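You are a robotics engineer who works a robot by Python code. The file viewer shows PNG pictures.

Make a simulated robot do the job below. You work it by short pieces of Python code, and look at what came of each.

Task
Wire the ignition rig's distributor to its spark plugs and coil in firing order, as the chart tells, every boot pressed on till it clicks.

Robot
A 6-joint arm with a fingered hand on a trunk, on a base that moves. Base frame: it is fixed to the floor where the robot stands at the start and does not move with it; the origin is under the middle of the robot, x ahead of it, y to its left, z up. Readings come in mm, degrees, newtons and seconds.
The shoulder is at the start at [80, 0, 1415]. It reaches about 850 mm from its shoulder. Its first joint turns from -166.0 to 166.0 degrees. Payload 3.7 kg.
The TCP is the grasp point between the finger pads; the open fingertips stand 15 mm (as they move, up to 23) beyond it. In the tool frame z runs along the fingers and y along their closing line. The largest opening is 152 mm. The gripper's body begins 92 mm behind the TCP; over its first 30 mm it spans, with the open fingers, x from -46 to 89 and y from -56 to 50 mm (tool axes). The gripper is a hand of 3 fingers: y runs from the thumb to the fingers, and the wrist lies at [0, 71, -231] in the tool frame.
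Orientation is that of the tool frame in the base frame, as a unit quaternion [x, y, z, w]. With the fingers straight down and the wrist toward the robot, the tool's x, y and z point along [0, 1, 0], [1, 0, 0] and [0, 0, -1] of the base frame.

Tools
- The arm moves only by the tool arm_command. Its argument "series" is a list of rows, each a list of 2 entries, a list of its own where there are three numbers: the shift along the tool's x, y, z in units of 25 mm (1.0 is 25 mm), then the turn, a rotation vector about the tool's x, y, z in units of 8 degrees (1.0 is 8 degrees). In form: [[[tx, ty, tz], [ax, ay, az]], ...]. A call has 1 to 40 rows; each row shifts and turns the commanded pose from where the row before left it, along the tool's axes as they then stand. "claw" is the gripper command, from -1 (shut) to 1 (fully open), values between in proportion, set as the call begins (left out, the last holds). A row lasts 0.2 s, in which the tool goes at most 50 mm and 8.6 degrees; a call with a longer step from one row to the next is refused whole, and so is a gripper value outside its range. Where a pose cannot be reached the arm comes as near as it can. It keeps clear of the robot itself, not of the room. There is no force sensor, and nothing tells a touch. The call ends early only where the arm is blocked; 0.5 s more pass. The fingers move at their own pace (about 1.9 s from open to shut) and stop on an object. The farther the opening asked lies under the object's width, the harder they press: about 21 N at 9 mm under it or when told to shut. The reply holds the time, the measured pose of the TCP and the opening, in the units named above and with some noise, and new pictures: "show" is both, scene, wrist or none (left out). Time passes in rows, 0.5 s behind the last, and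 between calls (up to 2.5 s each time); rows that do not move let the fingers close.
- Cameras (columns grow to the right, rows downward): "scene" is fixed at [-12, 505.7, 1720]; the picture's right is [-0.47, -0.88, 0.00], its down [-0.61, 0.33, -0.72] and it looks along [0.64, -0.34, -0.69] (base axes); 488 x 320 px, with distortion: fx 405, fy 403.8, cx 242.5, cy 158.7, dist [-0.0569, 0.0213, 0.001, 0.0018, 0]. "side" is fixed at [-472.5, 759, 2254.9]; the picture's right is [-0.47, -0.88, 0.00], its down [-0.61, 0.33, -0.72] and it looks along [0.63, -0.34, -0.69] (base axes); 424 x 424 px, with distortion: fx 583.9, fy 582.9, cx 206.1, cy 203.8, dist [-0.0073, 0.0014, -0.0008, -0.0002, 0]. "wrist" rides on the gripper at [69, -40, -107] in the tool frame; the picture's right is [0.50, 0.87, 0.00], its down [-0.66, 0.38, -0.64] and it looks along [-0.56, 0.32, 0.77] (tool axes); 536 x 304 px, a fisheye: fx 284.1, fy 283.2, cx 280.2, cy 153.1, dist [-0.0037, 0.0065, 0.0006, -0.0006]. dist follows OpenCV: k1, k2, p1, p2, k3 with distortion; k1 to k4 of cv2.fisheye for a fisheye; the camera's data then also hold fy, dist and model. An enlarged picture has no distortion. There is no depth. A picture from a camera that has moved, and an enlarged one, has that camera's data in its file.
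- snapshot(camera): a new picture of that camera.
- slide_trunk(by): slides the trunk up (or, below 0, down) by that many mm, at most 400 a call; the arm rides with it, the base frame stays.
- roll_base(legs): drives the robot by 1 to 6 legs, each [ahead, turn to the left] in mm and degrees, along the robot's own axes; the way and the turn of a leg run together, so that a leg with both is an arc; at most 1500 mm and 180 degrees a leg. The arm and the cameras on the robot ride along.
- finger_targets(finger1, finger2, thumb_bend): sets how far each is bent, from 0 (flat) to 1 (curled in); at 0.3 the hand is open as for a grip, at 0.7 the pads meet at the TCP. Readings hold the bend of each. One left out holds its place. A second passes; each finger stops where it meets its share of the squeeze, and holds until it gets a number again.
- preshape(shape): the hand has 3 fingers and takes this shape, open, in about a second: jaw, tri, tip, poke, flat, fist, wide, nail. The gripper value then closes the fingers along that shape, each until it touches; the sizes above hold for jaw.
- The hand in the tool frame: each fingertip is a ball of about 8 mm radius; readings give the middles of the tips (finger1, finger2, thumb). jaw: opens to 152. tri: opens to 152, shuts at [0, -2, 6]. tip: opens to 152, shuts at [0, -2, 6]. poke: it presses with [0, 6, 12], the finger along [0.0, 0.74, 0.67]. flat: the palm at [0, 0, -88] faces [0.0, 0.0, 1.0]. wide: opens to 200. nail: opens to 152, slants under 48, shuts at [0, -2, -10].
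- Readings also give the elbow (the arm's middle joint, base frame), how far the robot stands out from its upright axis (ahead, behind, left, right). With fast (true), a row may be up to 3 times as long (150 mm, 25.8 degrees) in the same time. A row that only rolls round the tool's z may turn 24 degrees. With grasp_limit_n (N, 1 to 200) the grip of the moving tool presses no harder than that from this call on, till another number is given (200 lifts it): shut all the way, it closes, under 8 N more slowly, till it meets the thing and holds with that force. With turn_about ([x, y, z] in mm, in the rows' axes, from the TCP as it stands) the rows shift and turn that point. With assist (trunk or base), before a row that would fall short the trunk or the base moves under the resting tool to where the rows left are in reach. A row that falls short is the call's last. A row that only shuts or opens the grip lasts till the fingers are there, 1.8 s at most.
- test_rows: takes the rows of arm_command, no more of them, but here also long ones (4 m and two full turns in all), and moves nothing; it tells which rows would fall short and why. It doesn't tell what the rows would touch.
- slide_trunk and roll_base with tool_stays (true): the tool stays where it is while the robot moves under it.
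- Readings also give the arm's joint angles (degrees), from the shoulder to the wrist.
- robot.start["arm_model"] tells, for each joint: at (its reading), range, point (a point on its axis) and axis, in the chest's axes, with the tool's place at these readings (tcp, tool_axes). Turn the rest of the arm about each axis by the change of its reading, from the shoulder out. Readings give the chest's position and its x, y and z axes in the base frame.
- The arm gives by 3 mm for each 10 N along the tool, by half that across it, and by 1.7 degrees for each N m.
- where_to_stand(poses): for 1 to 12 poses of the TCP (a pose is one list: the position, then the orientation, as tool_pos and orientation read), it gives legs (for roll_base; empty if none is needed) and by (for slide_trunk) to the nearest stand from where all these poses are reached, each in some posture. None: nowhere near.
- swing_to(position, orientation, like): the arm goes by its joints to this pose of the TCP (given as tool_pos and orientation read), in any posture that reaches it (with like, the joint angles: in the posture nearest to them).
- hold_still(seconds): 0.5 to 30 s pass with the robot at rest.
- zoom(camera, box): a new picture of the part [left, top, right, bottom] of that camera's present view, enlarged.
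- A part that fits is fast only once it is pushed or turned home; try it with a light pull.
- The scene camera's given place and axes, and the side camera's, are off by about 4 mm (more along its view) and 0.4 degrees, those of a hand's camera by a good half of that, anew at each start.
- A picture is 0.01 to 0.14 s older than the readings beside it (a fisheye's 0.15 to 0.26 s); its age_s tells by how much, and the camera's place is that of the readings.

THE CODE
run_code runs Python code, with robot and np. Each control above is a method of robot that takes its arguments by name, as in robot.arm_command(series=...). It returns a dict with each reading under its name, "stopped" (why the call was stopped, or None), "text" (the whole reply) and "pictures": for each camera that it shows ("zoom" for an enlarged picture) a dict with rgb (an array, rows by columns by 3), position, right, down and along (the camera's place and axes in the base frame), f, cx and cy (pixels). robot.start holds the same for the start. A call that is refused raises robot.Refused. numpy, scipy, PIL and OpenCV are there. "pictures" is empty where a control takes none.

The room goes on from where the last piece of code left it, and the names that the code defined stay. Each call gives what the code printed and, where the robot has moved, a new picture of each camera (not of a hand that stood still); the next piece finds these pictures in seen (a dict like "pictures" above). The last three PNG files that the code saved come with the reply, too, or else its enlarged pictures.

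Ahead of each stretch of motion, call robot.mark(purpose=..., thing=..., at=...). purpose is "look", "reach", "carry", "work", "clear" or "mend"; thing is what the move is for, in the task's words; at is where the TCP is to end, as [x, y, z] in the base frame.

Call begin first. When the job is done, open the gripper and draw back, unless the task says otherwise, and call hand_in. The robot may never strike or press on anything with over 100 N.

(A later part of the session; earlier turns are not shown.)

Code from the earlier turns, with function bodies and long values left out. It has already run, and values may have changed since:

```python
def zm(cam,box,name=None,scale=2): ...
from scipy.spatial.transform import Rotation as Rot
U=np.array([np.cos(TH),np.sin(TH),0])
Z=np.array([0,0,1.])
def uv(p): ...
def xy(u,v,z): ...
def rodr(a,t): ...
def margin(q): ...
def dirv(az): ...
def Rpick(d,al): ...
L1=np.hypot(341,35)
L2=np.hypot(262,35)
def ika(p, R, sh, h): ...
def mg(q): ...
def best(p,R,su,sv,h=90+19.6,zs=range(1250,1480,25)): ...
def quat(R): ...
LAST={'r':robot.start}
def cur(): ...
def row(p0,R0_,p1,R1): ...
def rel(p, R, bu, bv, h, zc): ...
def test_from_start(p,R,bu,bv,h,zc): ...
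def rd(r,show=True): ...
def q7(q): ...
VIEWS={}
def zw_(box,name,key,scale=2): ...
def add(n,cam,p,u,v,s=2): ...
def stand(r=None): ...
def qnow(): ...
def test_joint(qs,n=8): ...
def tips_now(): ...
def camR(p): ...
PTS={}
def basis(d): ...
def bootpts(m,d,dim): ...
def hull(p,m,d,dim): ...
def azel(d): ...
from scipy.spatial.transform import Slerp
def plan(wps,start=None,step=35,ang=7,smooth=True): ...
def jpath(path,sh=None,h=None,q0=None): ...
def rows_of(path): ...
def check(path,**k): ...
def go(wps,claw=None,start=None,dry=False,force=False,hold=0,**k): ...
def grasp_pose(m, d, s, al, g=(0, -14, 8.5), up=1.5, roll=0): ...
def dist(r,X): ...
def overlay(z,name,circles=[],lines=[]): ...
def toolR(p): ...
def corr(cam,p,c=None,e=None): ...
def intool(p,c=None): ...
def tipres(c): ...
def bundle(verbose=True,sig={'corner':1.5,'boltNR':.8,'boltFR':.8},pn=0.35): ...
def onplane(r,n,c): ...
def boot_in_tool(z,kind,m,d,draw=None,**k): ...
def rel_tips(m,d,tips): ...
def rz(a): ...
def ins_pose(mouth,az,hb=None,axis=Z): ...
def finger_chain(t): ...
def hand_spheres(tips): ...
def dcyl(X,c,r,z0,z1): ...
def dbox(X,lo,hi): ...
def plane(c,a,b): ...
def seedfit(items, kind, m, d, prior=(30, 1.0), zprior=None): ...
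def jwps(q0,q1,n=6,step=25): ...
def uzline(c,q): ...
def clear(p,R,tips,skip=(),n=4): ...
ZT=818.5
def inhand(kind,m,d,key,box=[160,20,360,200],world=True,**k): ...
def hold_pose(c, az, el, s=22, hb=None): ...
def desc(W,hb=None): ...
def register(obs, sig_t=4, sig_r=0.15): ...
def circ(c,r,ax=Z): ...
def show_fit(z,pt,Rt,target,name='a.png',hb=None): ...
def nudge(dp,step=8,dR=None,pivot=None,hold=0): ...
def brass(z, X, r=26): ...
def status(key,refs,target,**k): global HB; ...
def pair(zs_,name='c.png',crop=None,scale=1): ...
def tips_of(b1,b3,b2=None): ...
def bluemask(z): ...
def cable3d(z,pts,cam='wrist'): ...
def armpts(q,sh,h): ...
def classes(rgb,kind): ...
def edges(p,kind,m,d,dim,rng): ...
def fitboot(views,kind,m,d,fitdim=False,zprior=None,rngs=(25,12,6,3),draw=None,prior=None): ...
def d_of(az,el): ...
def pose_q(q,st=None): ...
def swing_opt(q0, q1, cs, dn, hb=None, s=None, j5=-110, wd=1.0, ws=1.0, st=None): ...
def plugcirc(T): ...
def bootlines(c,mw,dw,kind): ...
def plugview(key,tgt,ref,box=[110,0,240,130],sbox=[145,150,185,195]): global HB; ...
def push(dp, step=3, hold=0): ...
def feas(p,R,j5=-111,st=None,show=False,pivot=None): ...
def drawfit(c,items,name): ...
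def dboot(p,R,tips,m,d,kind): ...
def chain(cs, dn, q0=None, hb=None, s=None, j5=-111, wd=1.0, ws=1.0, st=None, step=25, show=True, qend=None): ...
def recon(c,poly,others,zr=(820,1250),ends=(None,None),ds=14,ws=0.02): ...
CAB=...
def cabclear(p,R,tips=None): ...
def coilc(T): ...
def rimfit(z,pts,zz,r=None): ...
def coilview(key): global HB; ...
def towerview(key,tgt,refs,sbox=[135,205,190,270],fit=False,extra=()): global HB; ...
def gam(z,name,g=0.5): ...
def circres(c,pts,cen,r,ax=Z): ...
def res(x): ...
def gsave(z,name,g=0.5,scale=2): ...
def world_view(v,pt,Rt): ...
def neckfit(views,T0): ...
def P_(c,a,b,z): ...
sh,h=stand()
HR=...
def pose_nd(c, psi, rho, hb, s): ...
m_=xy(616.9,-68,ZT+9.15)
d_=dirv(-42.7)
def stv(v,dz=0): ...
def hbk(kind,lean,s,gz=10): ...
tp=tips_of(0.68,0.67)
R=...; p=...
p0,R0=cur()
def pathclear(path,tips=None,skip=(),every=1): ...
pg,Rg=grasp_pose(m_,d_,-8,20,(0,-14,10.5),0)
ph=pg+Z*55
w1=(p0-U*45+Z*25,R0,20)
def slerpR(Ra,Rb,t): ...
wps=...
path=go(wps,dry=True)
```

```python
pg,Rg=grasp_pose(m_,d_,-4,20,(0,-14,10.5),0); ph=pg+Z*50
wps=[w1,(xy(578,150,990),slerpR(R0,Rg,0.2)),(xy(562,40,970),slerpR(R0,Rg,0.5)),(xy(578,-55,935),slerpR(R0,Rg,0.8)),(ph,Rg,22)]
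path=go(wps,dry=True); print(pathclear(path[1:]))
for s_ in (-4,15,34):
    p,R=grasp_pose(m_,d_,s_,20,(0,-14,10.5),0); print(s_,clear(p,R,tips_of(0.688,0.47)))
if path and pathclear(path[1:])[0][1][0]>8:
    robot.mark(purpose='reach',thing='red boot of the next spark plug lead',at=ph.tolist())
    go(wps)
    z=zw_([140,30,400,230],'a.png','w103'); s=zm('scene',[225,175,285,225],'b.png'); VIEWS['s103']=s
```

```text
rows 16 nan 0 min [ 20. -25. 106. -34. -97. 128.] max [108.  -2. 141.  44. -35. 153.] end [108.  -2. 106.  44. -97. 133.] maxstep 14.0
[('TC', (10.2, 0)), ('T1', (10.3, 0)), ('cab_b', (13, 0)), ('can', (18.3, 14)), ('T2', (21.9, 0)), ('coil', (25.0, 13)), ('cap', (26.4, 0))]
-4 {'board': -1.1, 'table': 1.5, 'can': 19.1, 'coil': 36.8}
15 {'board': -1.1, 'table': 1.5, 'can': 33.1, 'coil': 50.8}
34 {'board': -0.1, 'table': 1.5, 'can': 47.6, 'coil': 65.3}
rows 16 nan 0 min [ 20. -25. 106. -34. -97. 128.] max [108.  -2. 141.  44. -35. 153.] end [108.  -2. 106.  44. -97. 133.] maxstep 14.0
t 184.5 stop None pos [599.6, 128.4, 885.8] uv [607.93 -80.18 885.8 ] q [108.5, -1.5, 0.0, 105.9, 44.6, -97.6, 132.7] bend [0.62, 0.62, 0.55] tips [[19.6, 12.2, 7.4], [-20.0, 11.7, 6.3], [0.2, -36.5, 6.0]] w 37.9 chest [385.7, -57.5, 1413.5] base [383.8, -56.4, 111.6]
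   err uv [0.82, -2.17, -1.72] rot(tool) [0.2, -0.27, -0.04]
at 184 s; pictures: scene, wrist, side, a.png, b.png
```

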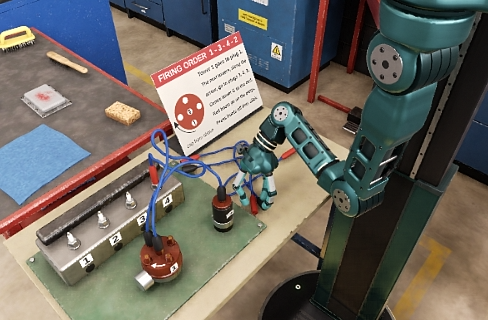

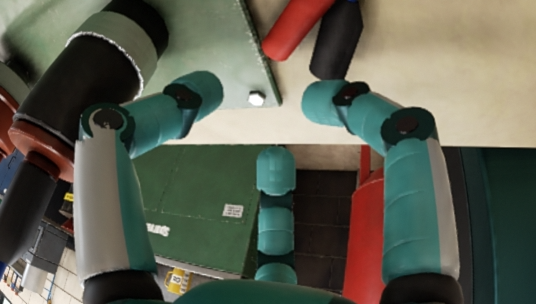

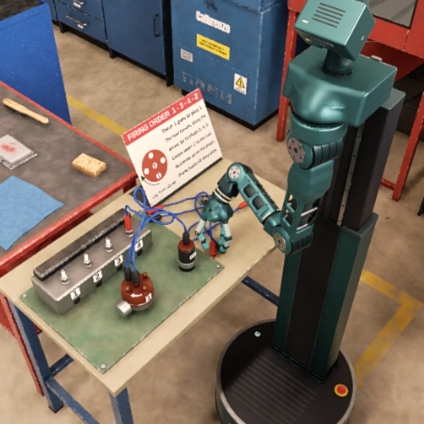

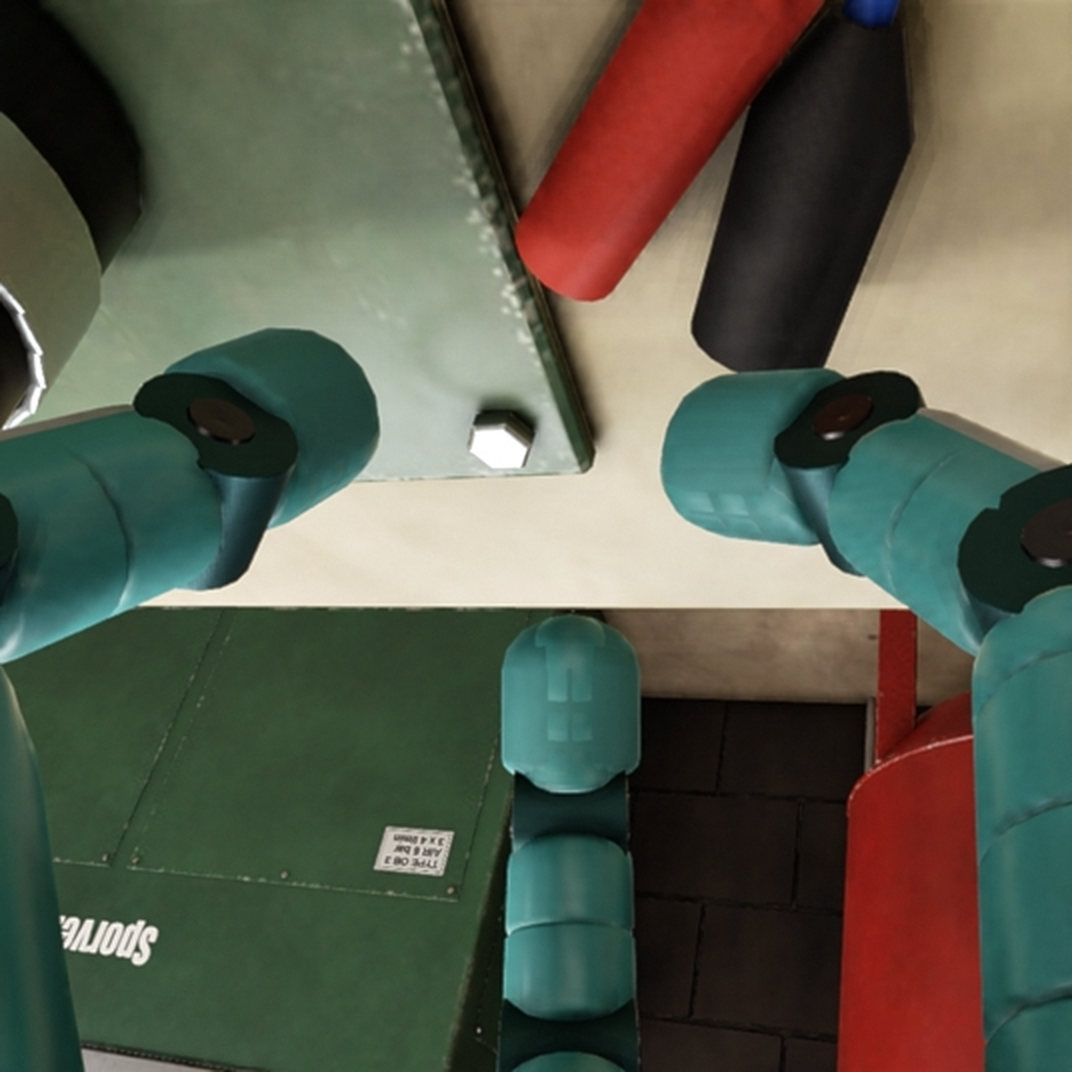

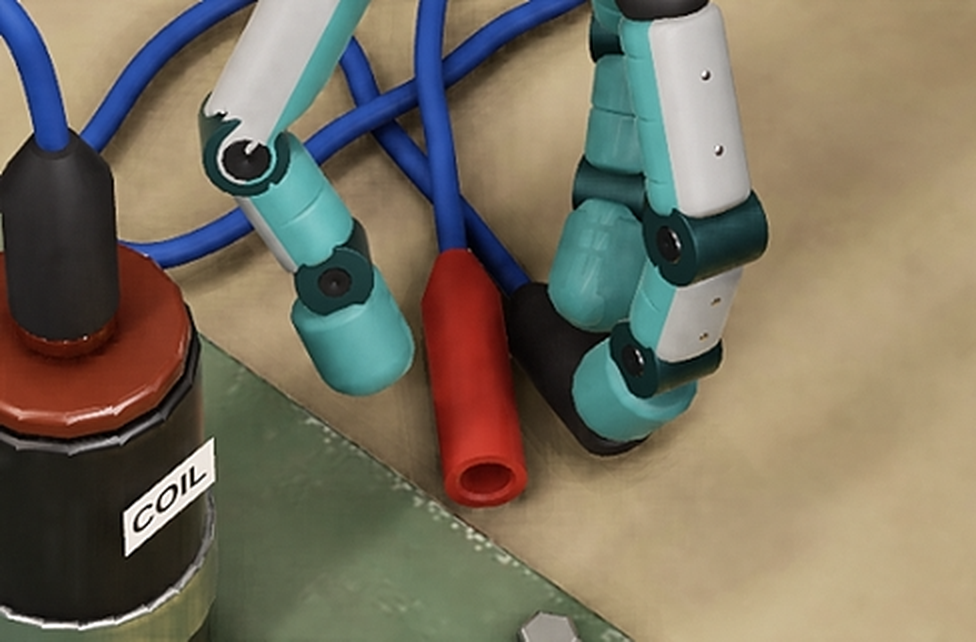

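```python
rd(robot.finger_targets(finger1=0.688,finger2=0.688,thumb_bend=0.48))
z=zw_([220,0,400,120],'a.png','w104'); s=zm('scene',[238,185,282,220],'b.png'); VIEWS['s104']=s
```

```text
t 185.3 stop None pos [599.3, 128.6, 885.8] uv [607.71 -79.89 885.8 ] q [108.5, -1.6, 0.0, 106.1, 44.6, -97.4, 132.7] bend [0.68, 0.68, 0.48] tips [[10.4, 5.8, 6.5], [-11.0, 6.2, 6.2], [-0.2, -50.4, 6.1]] w 42.6 chest [385.6, -57.5, 1413.5] base [383.8, -56.4, 111.6]
at 185 s; pictures: scene, wrist, side, a.png, b.png
```

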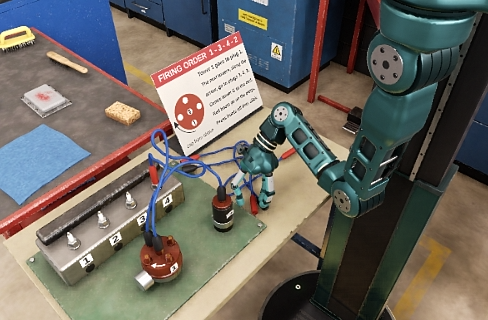

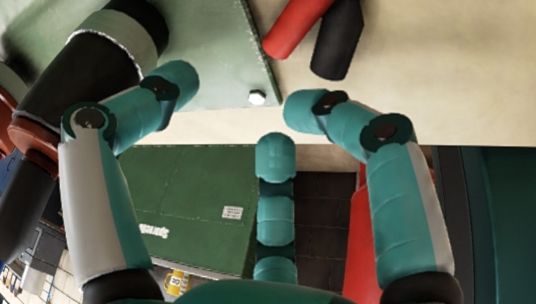

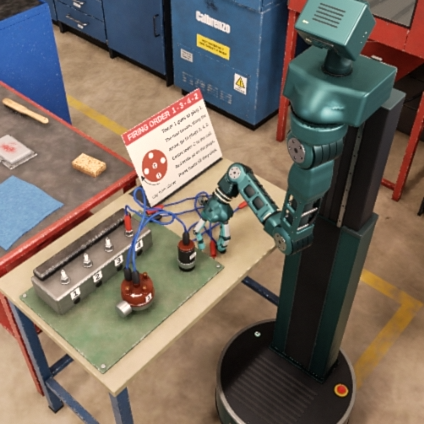

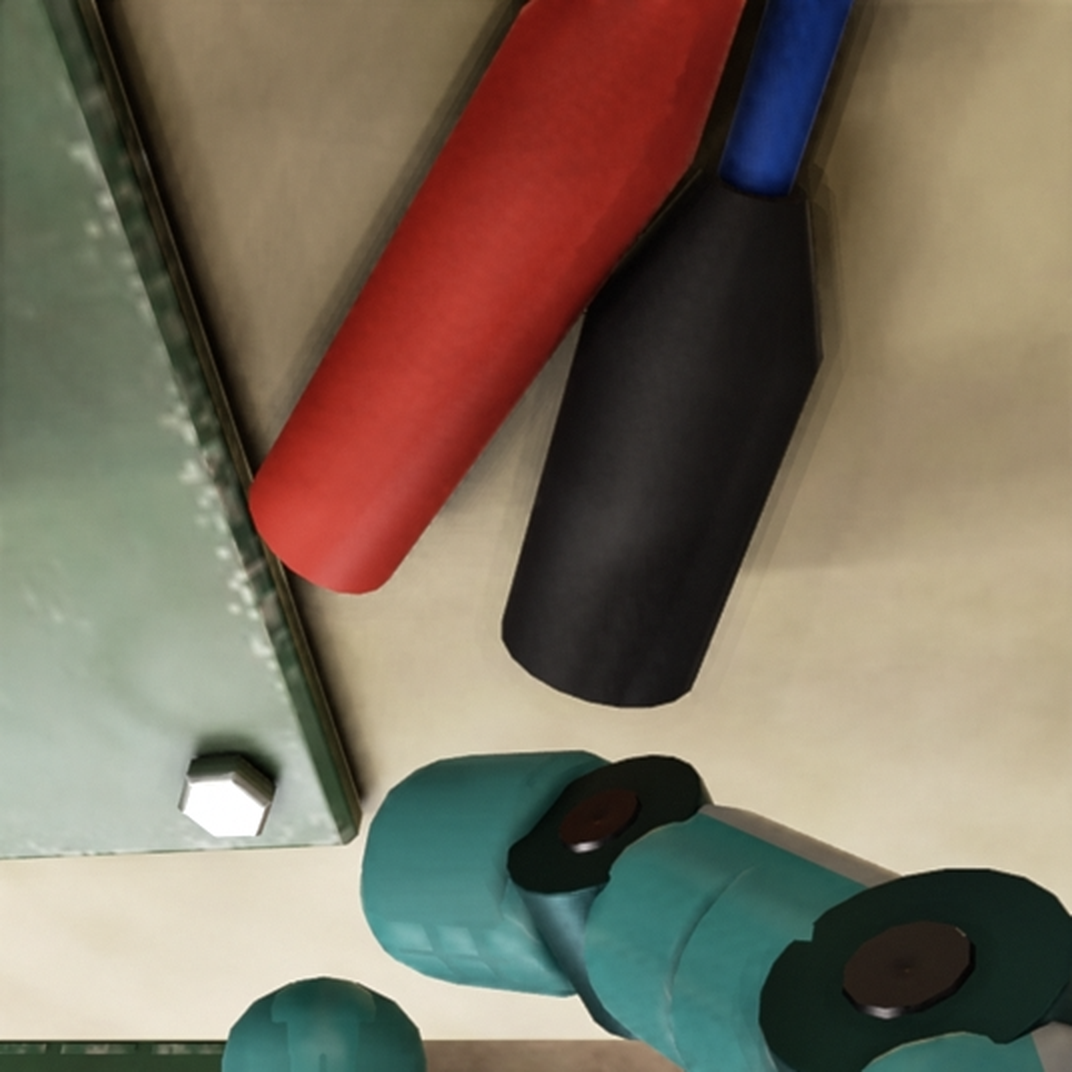

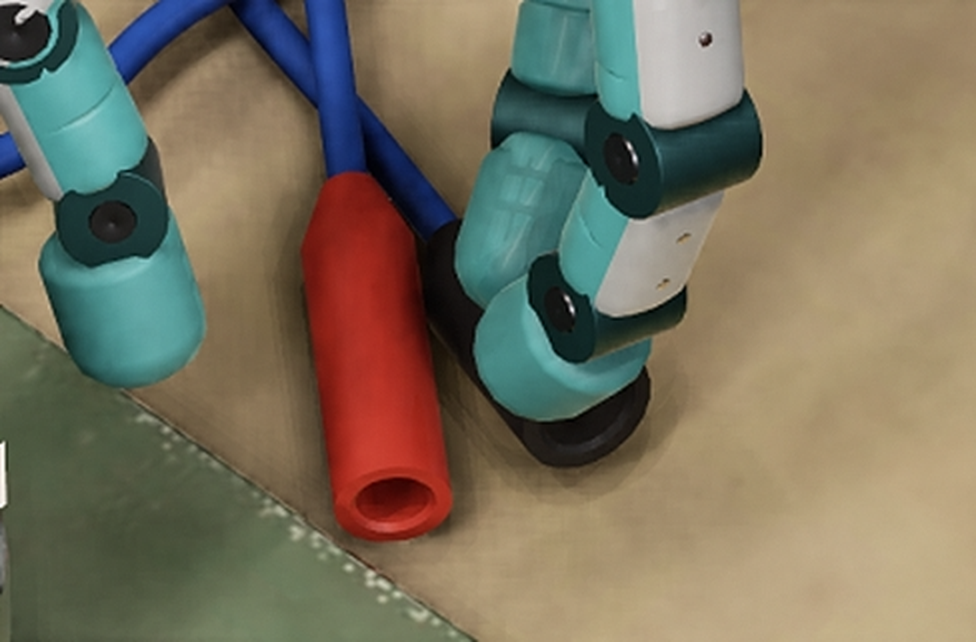

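```python
zw=VIEWS['w104']; wv=corr('wrist',zw); sc=corr('scene',VIEWS['s104']); sc2=corr('scene',VIEWS['s102'])
rp=[(252,485),(300,400),(400,227),(480,80),(520,10),(252,520),(290,570),(355,594),(385,585),(450,497),(580,322),(690,168),(725,60)]
kp=[(585,316),(550,447),(510,598),(503,638),(540,680),(630,707),(690,692),(750,538),(822,356),(812,250)]
rs=[(302,248),(318,375),(334,500),(345,525),(392,541),(440,525),(452,498),(436,370),(415,235),(325,185),(372,178)]
for items in ([(wv,rp)],[(wv,rp),(sc,rs,None,(393,503))],[(sc,rs,None,(393,503))]):
    m,d,e=seedfit(items,'r',m_,d_,zprior=(ZT+9.6,3 if len(items)>1 or items[0][0] is wv else 0.3,0.05)); print('red',uv(m),azel(d),e)
mk,dk,e=seedfit([(wv,kp)],'k',xy(607.7,-103.8,ZT+11.25),dirv(-16.3),zprior=(ZT+11.25,3,0.05)); print('blk',uv(mk),azel(dk),e)
```

```text
red [616.04 -71.43 827.93] (-42.2, 2.3) 0.57
red [617.26 -71.27 829.6 ] (-43.1, -1.3) 3.5
red [618.44 -70.27 829.04] (-42.8, -1.7) 0.44
blk [ 601.36 -101.04  833.46] (-21.6, -6.1) 0.92
at 185 s; pictures: none, as the robot has not moved
```

```python
mr,dr,e=seedfit([(wv,rp)],'r',m_,d_,zprior=(ZT+10,1,0.05)); print('red',uv(mr),azel(dr),e)
mk,dk,e=seedfit([(wv,kp)],'k',xy(607.7,-103.8,ZT+11.25),dirv(-16.3),zprior=(ZT+11.25,0.3,0.005)); print('blk',uv(mk),azel(dk),e)
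ks=[(455,220),(528,230),(585,300),(645,370),(650,400),(625,447),(570,467),(530,452),(480,392),(428,320),(425,250)]
mk2,dk2,e=seedfit([(sc2,ks,None,(589,410))],'k',xy(607.7,-103.8,ZT+11.25),dirv(-16.3),zprior=(ZT+11.25,0.3,0.005)); print('blk scene',uv(mk2),azel(dk2),e)
es=dirv(azel(dr)[0]); et=np.cross(es,Z)
def st_(X): return np.array([(X-mr)@es,(X-mr)@et,X[2]-ZT]).round(1)
print('blk mouth',st_(mk),'corner',st_(mk+np.cross(Z,dk)*11.25),'shoulder',st_(mk+dk*34.3),'neck',st_(mk+dk*46.5))
drawfit(wv,[('r',mr,dr),('k',mk,dk)],'a.png')
p,R=cur(); print([st_(p+R@np.array(t)) for t in LAST['r']['fingertips']])
```

```text
red [615.96 -71.37 827.86] (-42.3, 1.9) 0.58
blk [ 599.89 -100.68  830.49] (-22.0, -0.3) 1.82
blk scene [ 605.54 -102.51  829.9 ] (-18.0, -0.8) 3.21
blk mouth [ 7.8 32.5 12. ] corner [ 3.9 21.9 12. ] shoulder [40.  20.6 11.8] neck [51.4 16.3 11.7]
[array([ 7.1, 17.6, 57.6]), array([-12.9,  17.9,  65.2]), array([ -2.3, -38.6,  61.9])]
at 185 s; pictures: a.png
```

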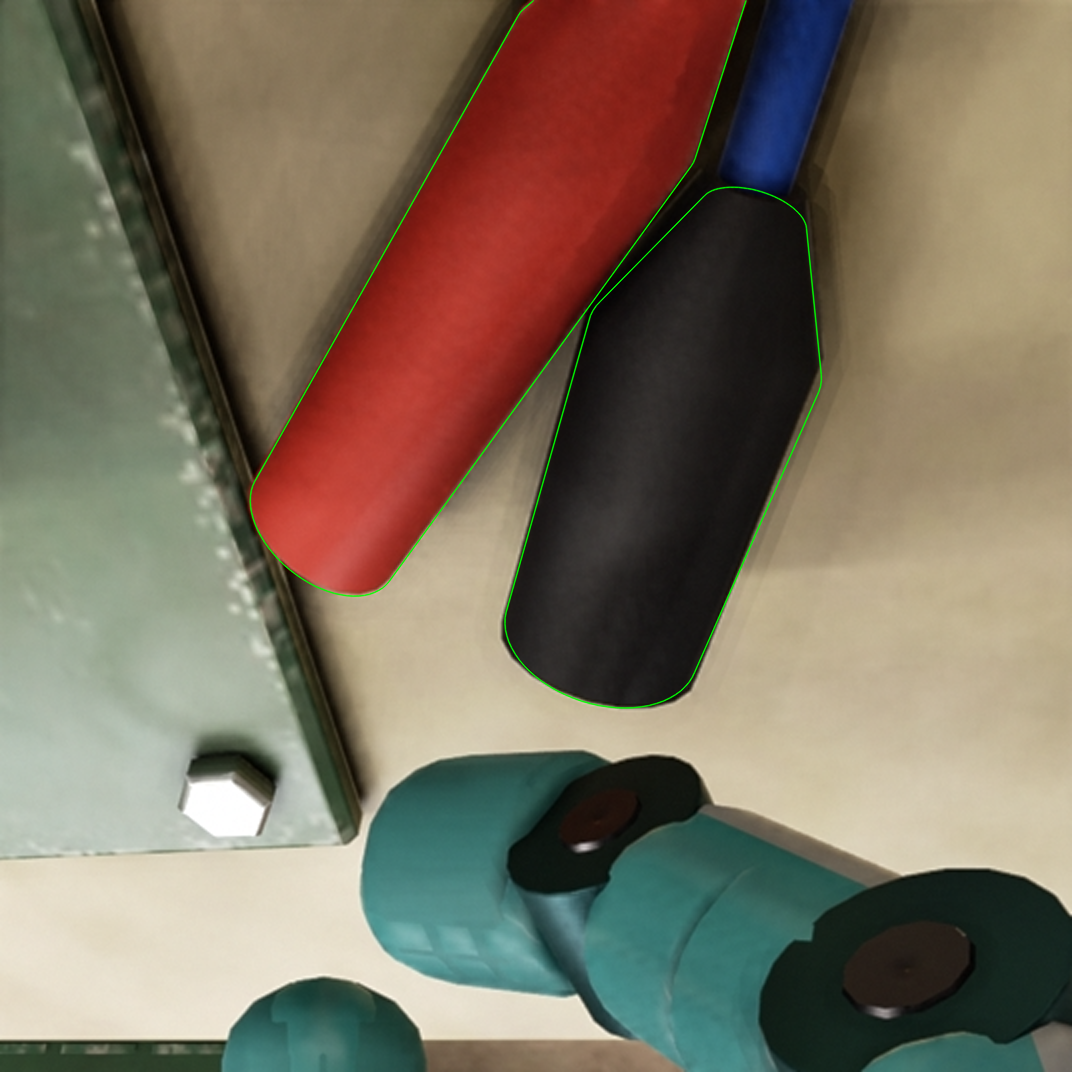

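```python
Rg=Rpick(es,20); th=np.array([0,-50.4,6.1])
def thumb_at(s_,t_,h_): 
    X=mr+es*s_+et*t_; X[2]=ZT+h_; return X-Rg@th
pts=[(6,13,36,20),(6,13,23.5,10),(9,23,21,10),(14,33,17,12),(22,46,15.5,14),(30,66,15.5,14),(27,58,40,20),(22,-20,44,30),(22,-37,42,20)]
wps=[(thumb_at(a,b,c_),Rg,d) for a,b,c_,d in pts]
path=go(wps,dry=True,smooth=False); print(pathclear(path[1:]))
print([st_(p+R@th).tolist() for p,R in path])
```

```text
rows 14 nan 0 min [ 109.   -3.   95.   43. -107.  110.] max [130.   2. 106.  45. -96. 132.] end [111.   2.  98.  44. -96. 127.] maxstep 6.0
[('table', (3.1, 7)), ('board', (23.6, 3)), ('can', (34.5, 0)), ('coil', (52.2, 0)), ('cab_b', (82, 0)), ('chart', (87.6, 0)), ('block', (134.4, 13))]
[[-2.1, -38.6, 61.9], [0.6, -21.3, 53.2], [3.3, -4.1, 44.6], [6.0, 13.0, 35.9], [6.0, 13.0, 26.2], [8.0, 19.6, 21.9], [12.1, 29.1, 18.6], [18.3, 40.0, 16.2], [24.4, 52.0, 15.5], [29.5, 64.7, 15.5], [28.0, 60.6, 32.0], [26.0, 41.7, 40.8], [24.1, 12.6, 42.3], [22.2, -16.5, 43.8], [22.0, -37.0, 42.0]]
at 185 s; pictures: scene, wrist, side
```

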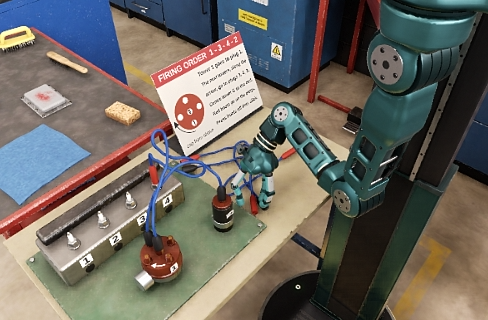

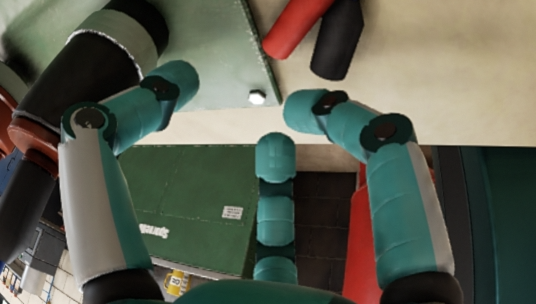

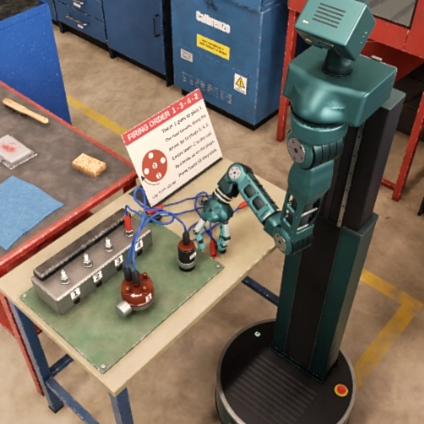

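```python
robot.mark(purpose='reach',thing='black boot lying against the red boot (make room for the grasp)',at=thumb_at(6,12,24).tolist())
go([(thumb_at(6,11,38),Rg,20),(thumb_at(6,12,24),Rg,8)],smooth=False)
p,R=cur(); print([st_(p+R@np.array(t)) for t in LAST['r']['fingertips']])
z=zw_([140,20,360,200],'a.png','w105'); s=zm('scene',[238,185,282,220],'b.png')
```

```text
rows 5 nan 0 min [ 109.   -3.  100.   44. -101.  119.] max [119.  -2. 106.  45. -97. 132.] end [119.  -3. 100.  44. -99. 119.] maxstep 4.0
t 186.8 stop None pos [585.1, 81.4, 849.5] uv [ 578.5  -119.59  849.5 ] q [117.9, -3.6, 0.0, 100.4, 44.2, -99.0, 120.3] bend [0.68, 0.68, 0.48] tips [[10.4, 5.8, 6.5], [-11.0, 6.2, 6.2], [-0.2, -50.4, 6.1]] w 42.6 chest [385.7, -57.5, 1413.5] base [383.8, -56.4, 111.6]
   err uv [-1.44, 3.38, 1.27] rot(tool) [-0.14, -0.17, 0.17]
[array([12.3, 66.7, 21.3]), array([-7.7, 67.1, 29. ]), array([ 2.6, 10.5, 25.2])]
at 187 s; pictures: scene, wrist, side, a.png, b.png
```

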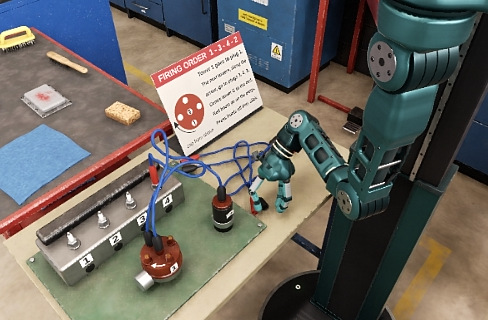

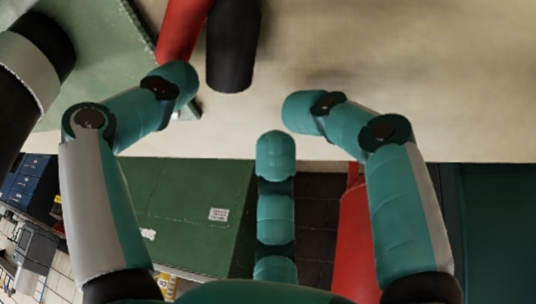

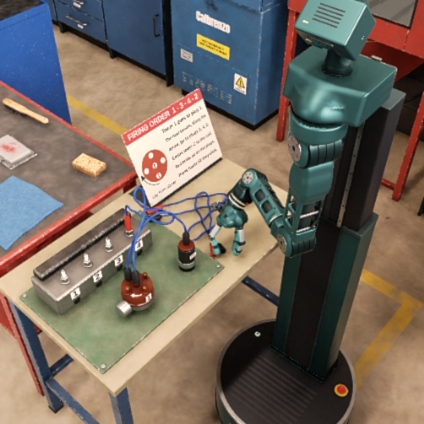

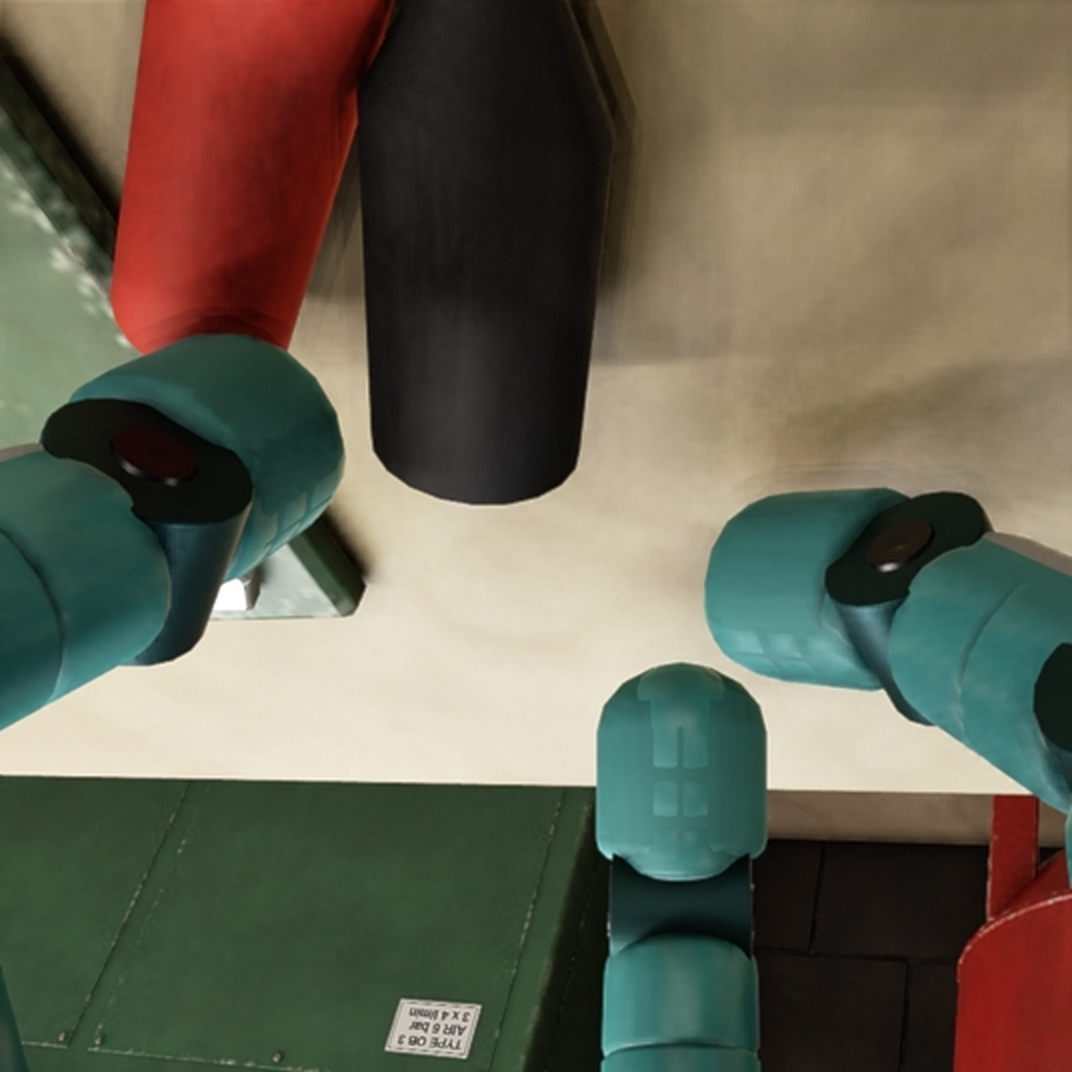

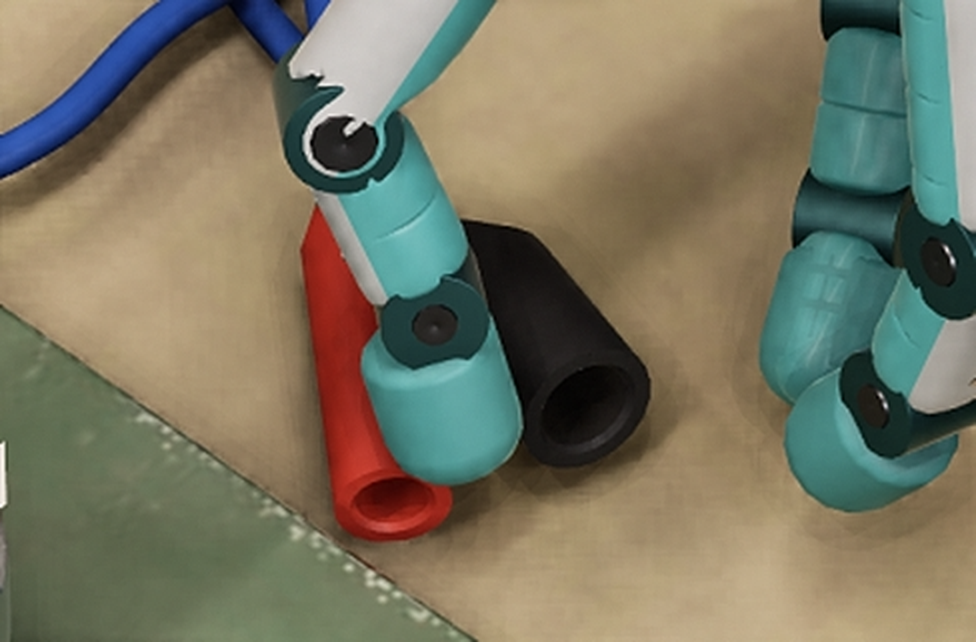

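```python
pts=[(10,15,22.5,7),(13,25,19.5,10),(17,35,16.5,12),(24,48,15.5,14),(32,70,15.5,14),(29,62,40,18),(24,-20,44,30),(24,-37,42,20)]
wps=[(thumb_at(a,b,c_),Rg,d) for a,b,c_,d in pts]
robot.mark(purpose='work',thing='slide the black boot aside to free the red boot',at=wps[4][0].tolist())
go(wps[:5],smooth=False)
s=zm('scene',[238,180,292,220],'c.png')
robot.mark(purpose='reach',thing='red boot of the next spark plug lead',at=wps[-1][0].tolist())
go(wps[5:],smooth=False)
p,R=cur(); print([st_(p+R@np.array(t)) for t in LAST['r']['fingertips']])
z=zw_([190,0,400,170],'a.png','w106'); s=zm('scene',[238,180,292,220],'b.png'); VIEWS['s106']=s
```

```text
rows 7 nan 0 min [ 118.   -4.   95.   43. -106.  109.] max [131.  -1. 100.  44. -99. 120.] end [ 131.   -1.   95.   43. -106.  109.] maxstep 2.0
TEST: would fall short: row 7 (row 7: the arm would meet the robot's body; short by 8.0 mm and 0.0 degrees; no clear posture reaches the last pose from here; it does with the base -100.0 mm ahead and 0.0 to the left; it does with the tool turned by [-13.0, -6.0, 4.0] degrees about the base axes; with assist the robot looks for a place from which the rows are in reach)
rows 7 nan 0 min [ 111.   -4.   97.   44. -108.  114.] max [128.   2. 101.  45. -96. 127.] end [111.   2.  97.  44. -96. 127.] maxstep 6.0
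t 188.7 stop None pos [623.6, 118.3, 867.1] uv [627.15 -97.74 867.1 ] q [110.7, 2.4, 0.0, 97.1, 44.3, -95.9, 127.2] bend [0.68, 0.68, 0.48] tips [[10.4, 5.8, 6.5], [-11.0, 6.2, 6.2], [-0.2, -50.4, 6.1]] w 42.4 chest [385.6, -57.5, 1413.5] base [383.8, -56.4, 111.6]
   err uv [0.91, 1.1, 0.87] rot(tool) [-0.05, -0.2, 0.04]
[array([33.5, 17.8, 38.9]), array([13.6, 18.2, 46.6]), array([ 23.8, -38.4,  42.9])]
at 189 s; pictures: scene, wrist, side, c.png, a.png, b.png
```

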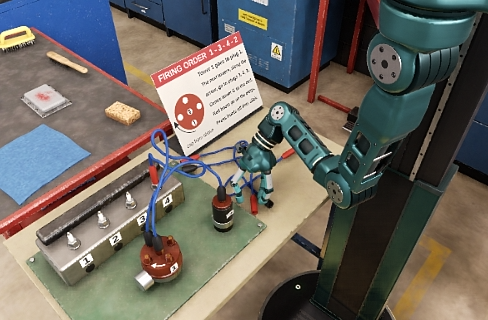

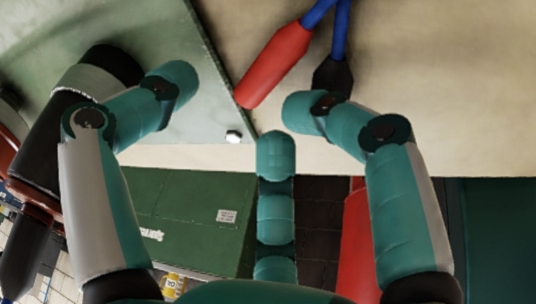

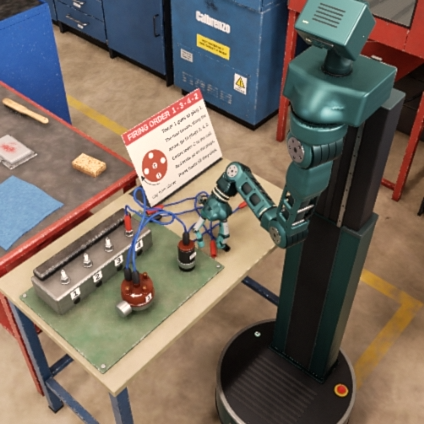

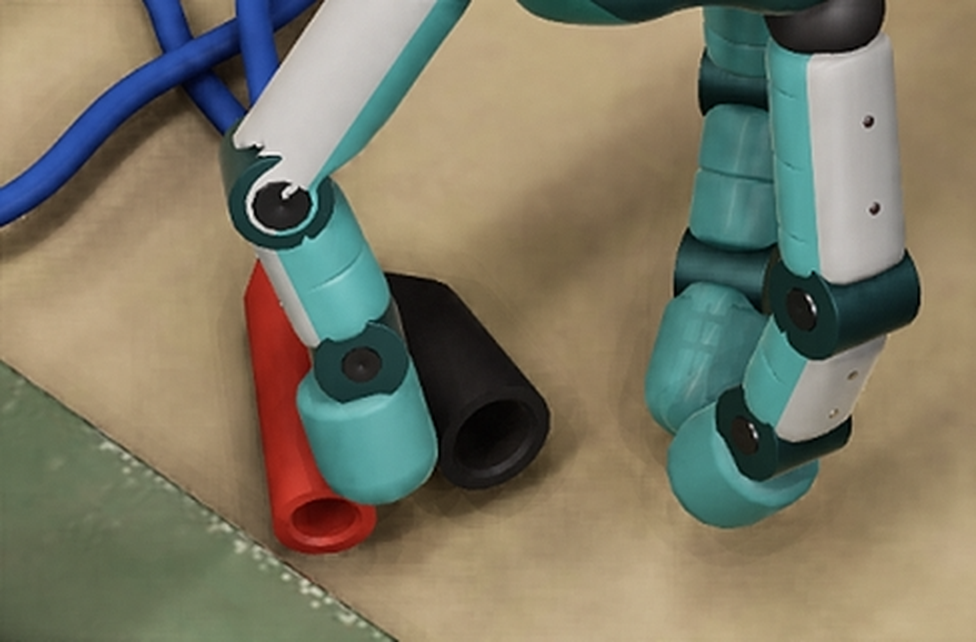

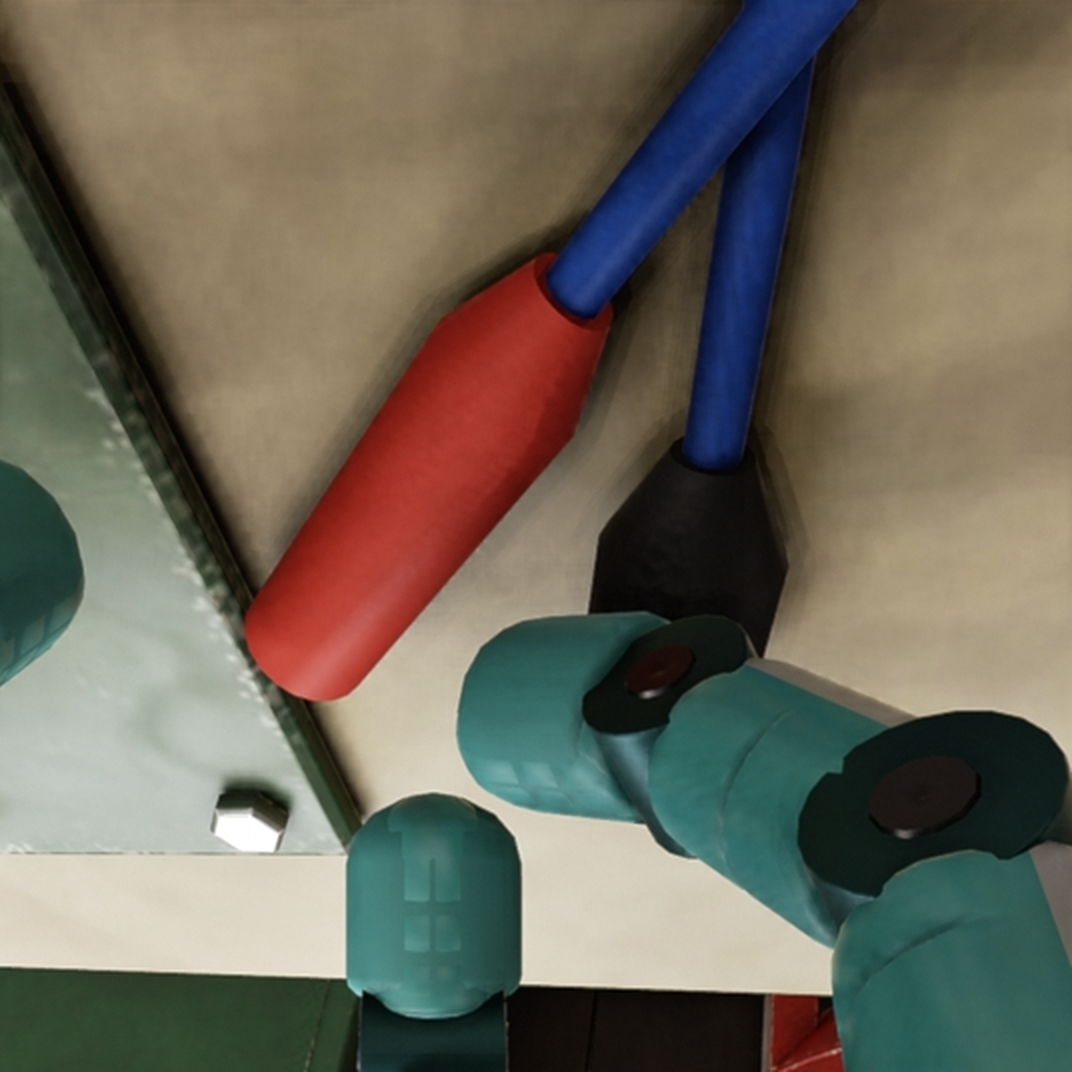

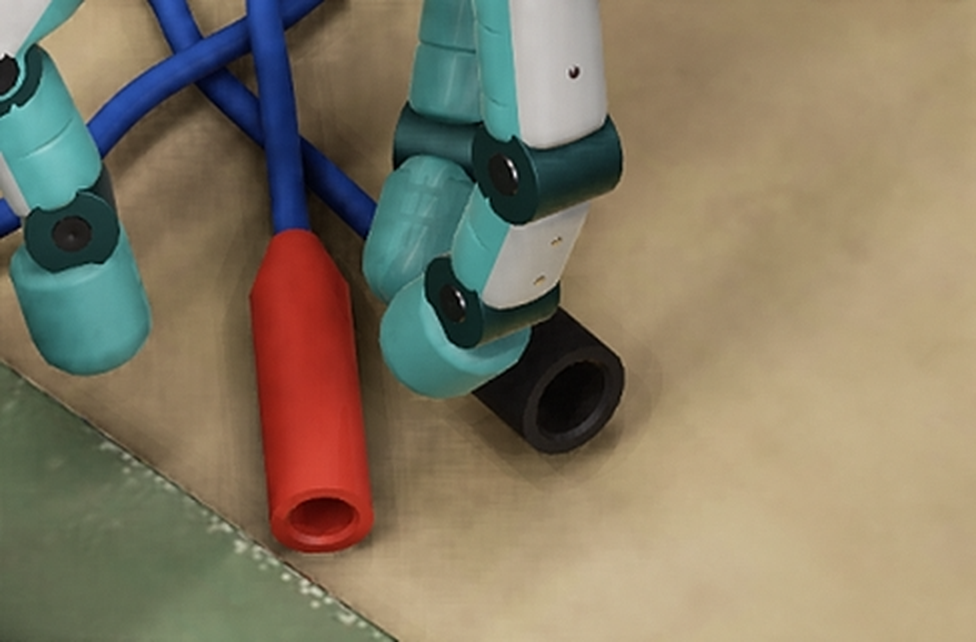

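```python
wv=corr('wrist',VIEWS['w106']); sc=corr('scene',VIEWS['s106'])
rp=[(535,258),(440,320),(350,455),(252,603),(246,640),(275,682),(320,701),(352,690),(460,567),(573,434),(610,330)]
kp=[(672,447),(600,532),(590,605),(752,450),(788,563),(768,648)]
mr,dr,e=seedfit([(wv,rp,(580,287),None)],'r',mr,dr,zprior=(ZT+10,1,0.05)); print('red',uv(mr),azel(dr),e)
ms,ds,e=seedfit([(sc,[(275,232),(250,295),(260,410),(272,520),(290,547),(322,553),(358,543),(375,520),(363,400),(350,285),(315,233)],None,(323,520))],'r',mr,dr,zprior=(ZT+10,0.3,0.02)); print('red scene',uv(ms),azel(ds),e)
sc_=dict(sc); sc_['position']=sc['position']+(mr-ms)
mk,dk,e=seedfit([(wv,kp,(713,450),None),(sc_,[(560,308),(612,348),(625,380),(600,432),(555,454),(528,442),(475,392)],None,(574,398))],'k',mk,dirv(-8),zprior=(ZT+12,2,0.1)); print('blk',uv(mk),azel(dk),e)
es=dirv(azel(dr)[0]); et=np.cross(es,Z)
print('blk mouth',st_(mk),'shoulder',st_(mk+dk*34.3),'neck',st_(mk+dk*46.5))
drawfit(wv,[('r',mr,dr),('k',mk,dk)],'a.png')
```

```text
red [615.5  -68.91 829.44] (-44.9, -1.1) 0.36
red scene [618.89 -70.16 828.63] (-44.1, -0.2) 0.26
blk [ 596.54 -114.78  836.36] (-15.1, -8.7) 1.13
blk mouth [18.9 45.9 17.9] shoulder [48.4 29.  12.7] neck [58.8 23.1 10.9]
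at 189 s; pictures: a.png
```

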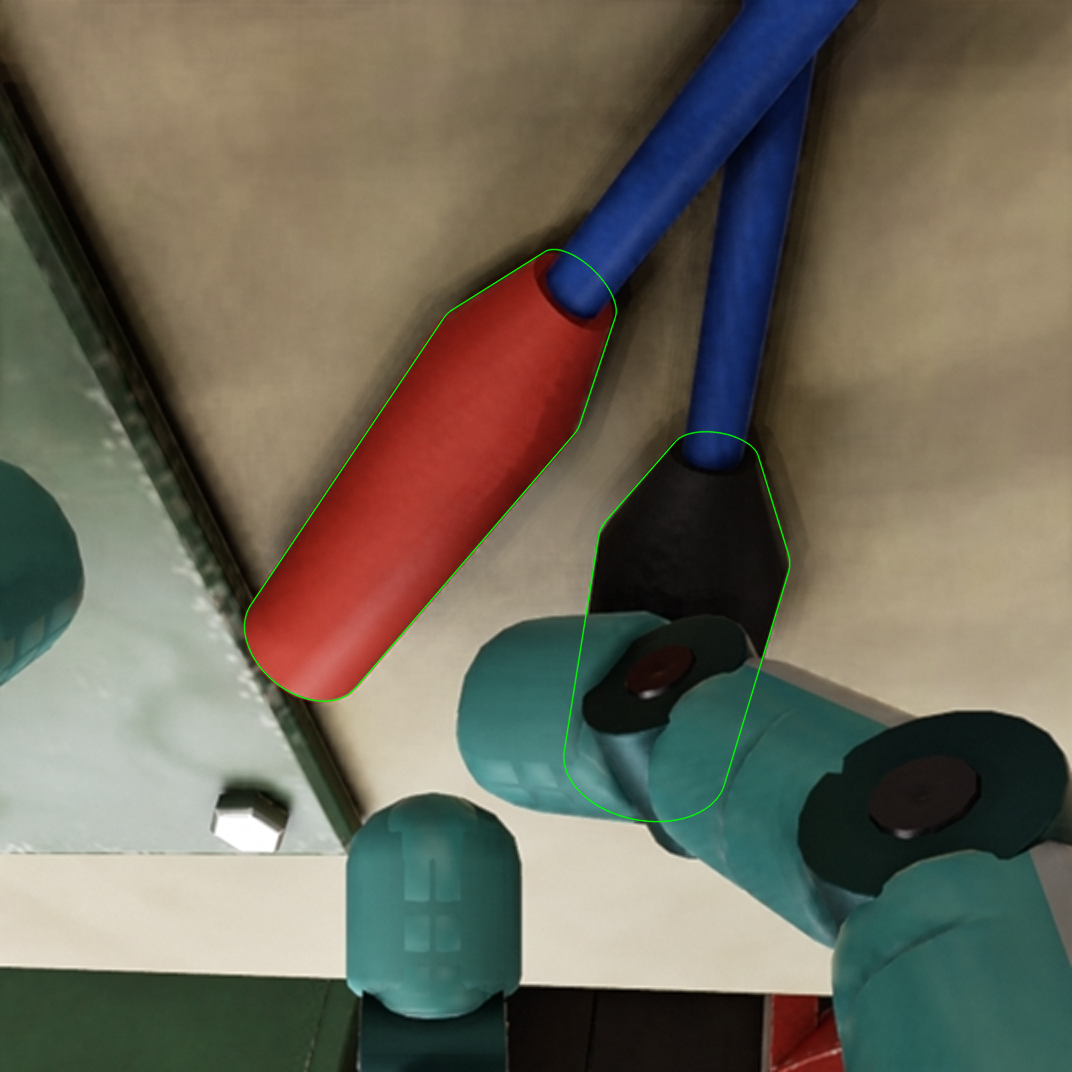

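```python
def gp(s_,t_,up):
    p,R=grasp_pose(mr*np.array([1,1,0])+Z*(ZT+9.5),es,s_,20,(0,-14,10.5),up); return p+et*t_,R
pts=[(-14,1,22,20),(-17,1,4,9),(-6,1.5,3,9),(8,8,2.5,10),(24,17,1.5,10),(33,15,1,8),(33,1,0.3,7)]
wps=[gp(a,b,c_)+(d,) for a,b,c_,d in pts]
path=go(wps,dry=True,smooth=False)
tips=LAST['r']['fingertips']
print(pathclear(path[1:])); print([(dboot(p,R,tips,mr,dr,'r'),dboot(p,R,tips,mk,dk,'k')) for p,R in path])
```

```text
rows 12 nan 0 min [108.  -5.  91.  44. -96. 122.] max [114.   3. 103.  44. -89. 131.] end [112.   3.  91.  44. -90. 124.] maxstep 3.0
[('table', (1.5, 11)), ('board', (1.7, 6)), ('can', (12.4, 3)), ('coil', (30.1, 3)), ('cab_b', (70, 1)), ('chart', (87.0, 1)), ('cab_e', (130, 1))]
[(16.0, 9.0), (13.7, 8.0), (11.9, 7.3), (6.9, 0.9), (4.1, -3.5), (3.6, -7.6), (6.4, -12.6), (10.6, -16.2), (6.1, -20.3), (2.7, -16.8), (4.4, -15.8), (10.0, -20.7), (3.2, -17.4)]
at 189 s; pictures: scene, wrist, side
```

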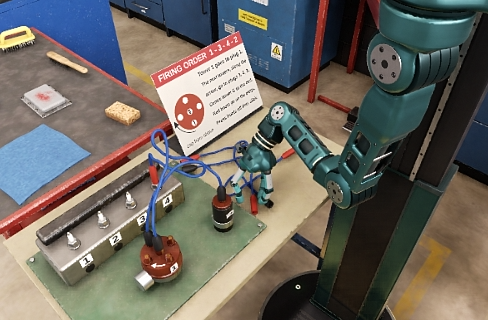

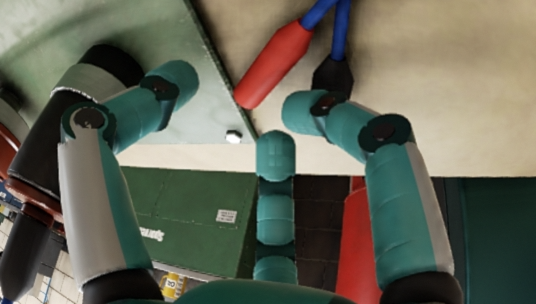

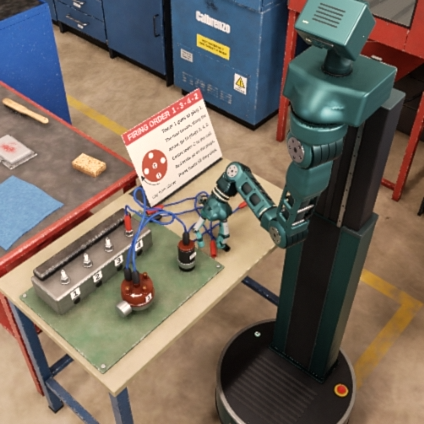

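```python
robot.mark(purpose='reach',thing='red boot of the next spark plug lead',at=wps[-1][0].tolist())
r=go(wps[:-1]+[gp(33,6,1)+(8,)],smooth=False)
if r:
    m,d=inhand('r',mr,dr,'w107')
    s=zm('scene',[232,175,292,220],'b.png')
```

```text
rows 11 nan 0 min [108.  -5.  91.  44. -96. 122.] max [114.   2. 103.  44. -89. 131.] end [113.   2.  91.  44. -91. 123.] maxstep 3.0
t 191.3 stop None pos [628.4, 104.9, 839.9] uv [ 627.18 -111.98  839.9 ] q [113.2, 2.4, 0.0, 91.5, 43.7, -91.6, 123.2] bend [0.67, 0.68, 0.48] tips [[12.0, 7.6, 6.5], [-11.0, 6.2, 6.2], [-0.2, -50.4, 6.1]] w 42.8 chest [385.7, -57.5, 1413.5] base [383.8, -56.4, 111.6]
   err uv [-0.12, -3.07, 1.03] rot(tool) [-0.16, 0.45, -0.08]
tool mouth [-31.75 -20.21  22.9 ] dir [0.938, -0.007, -0.347] lean 20.3 yaw -0.4 [(124, 0)] 0.13 | world [614.72 -71.17 828.91] (-44.4, 0.7)
tips (station, distance, depth) [[46.5, 28.1, -0.2], [25.1, 27.9, -8.5], [35.6, 30.3, -4.8]]
at 191 s; pictures: scene, wrist, side, a.png, b.png
```

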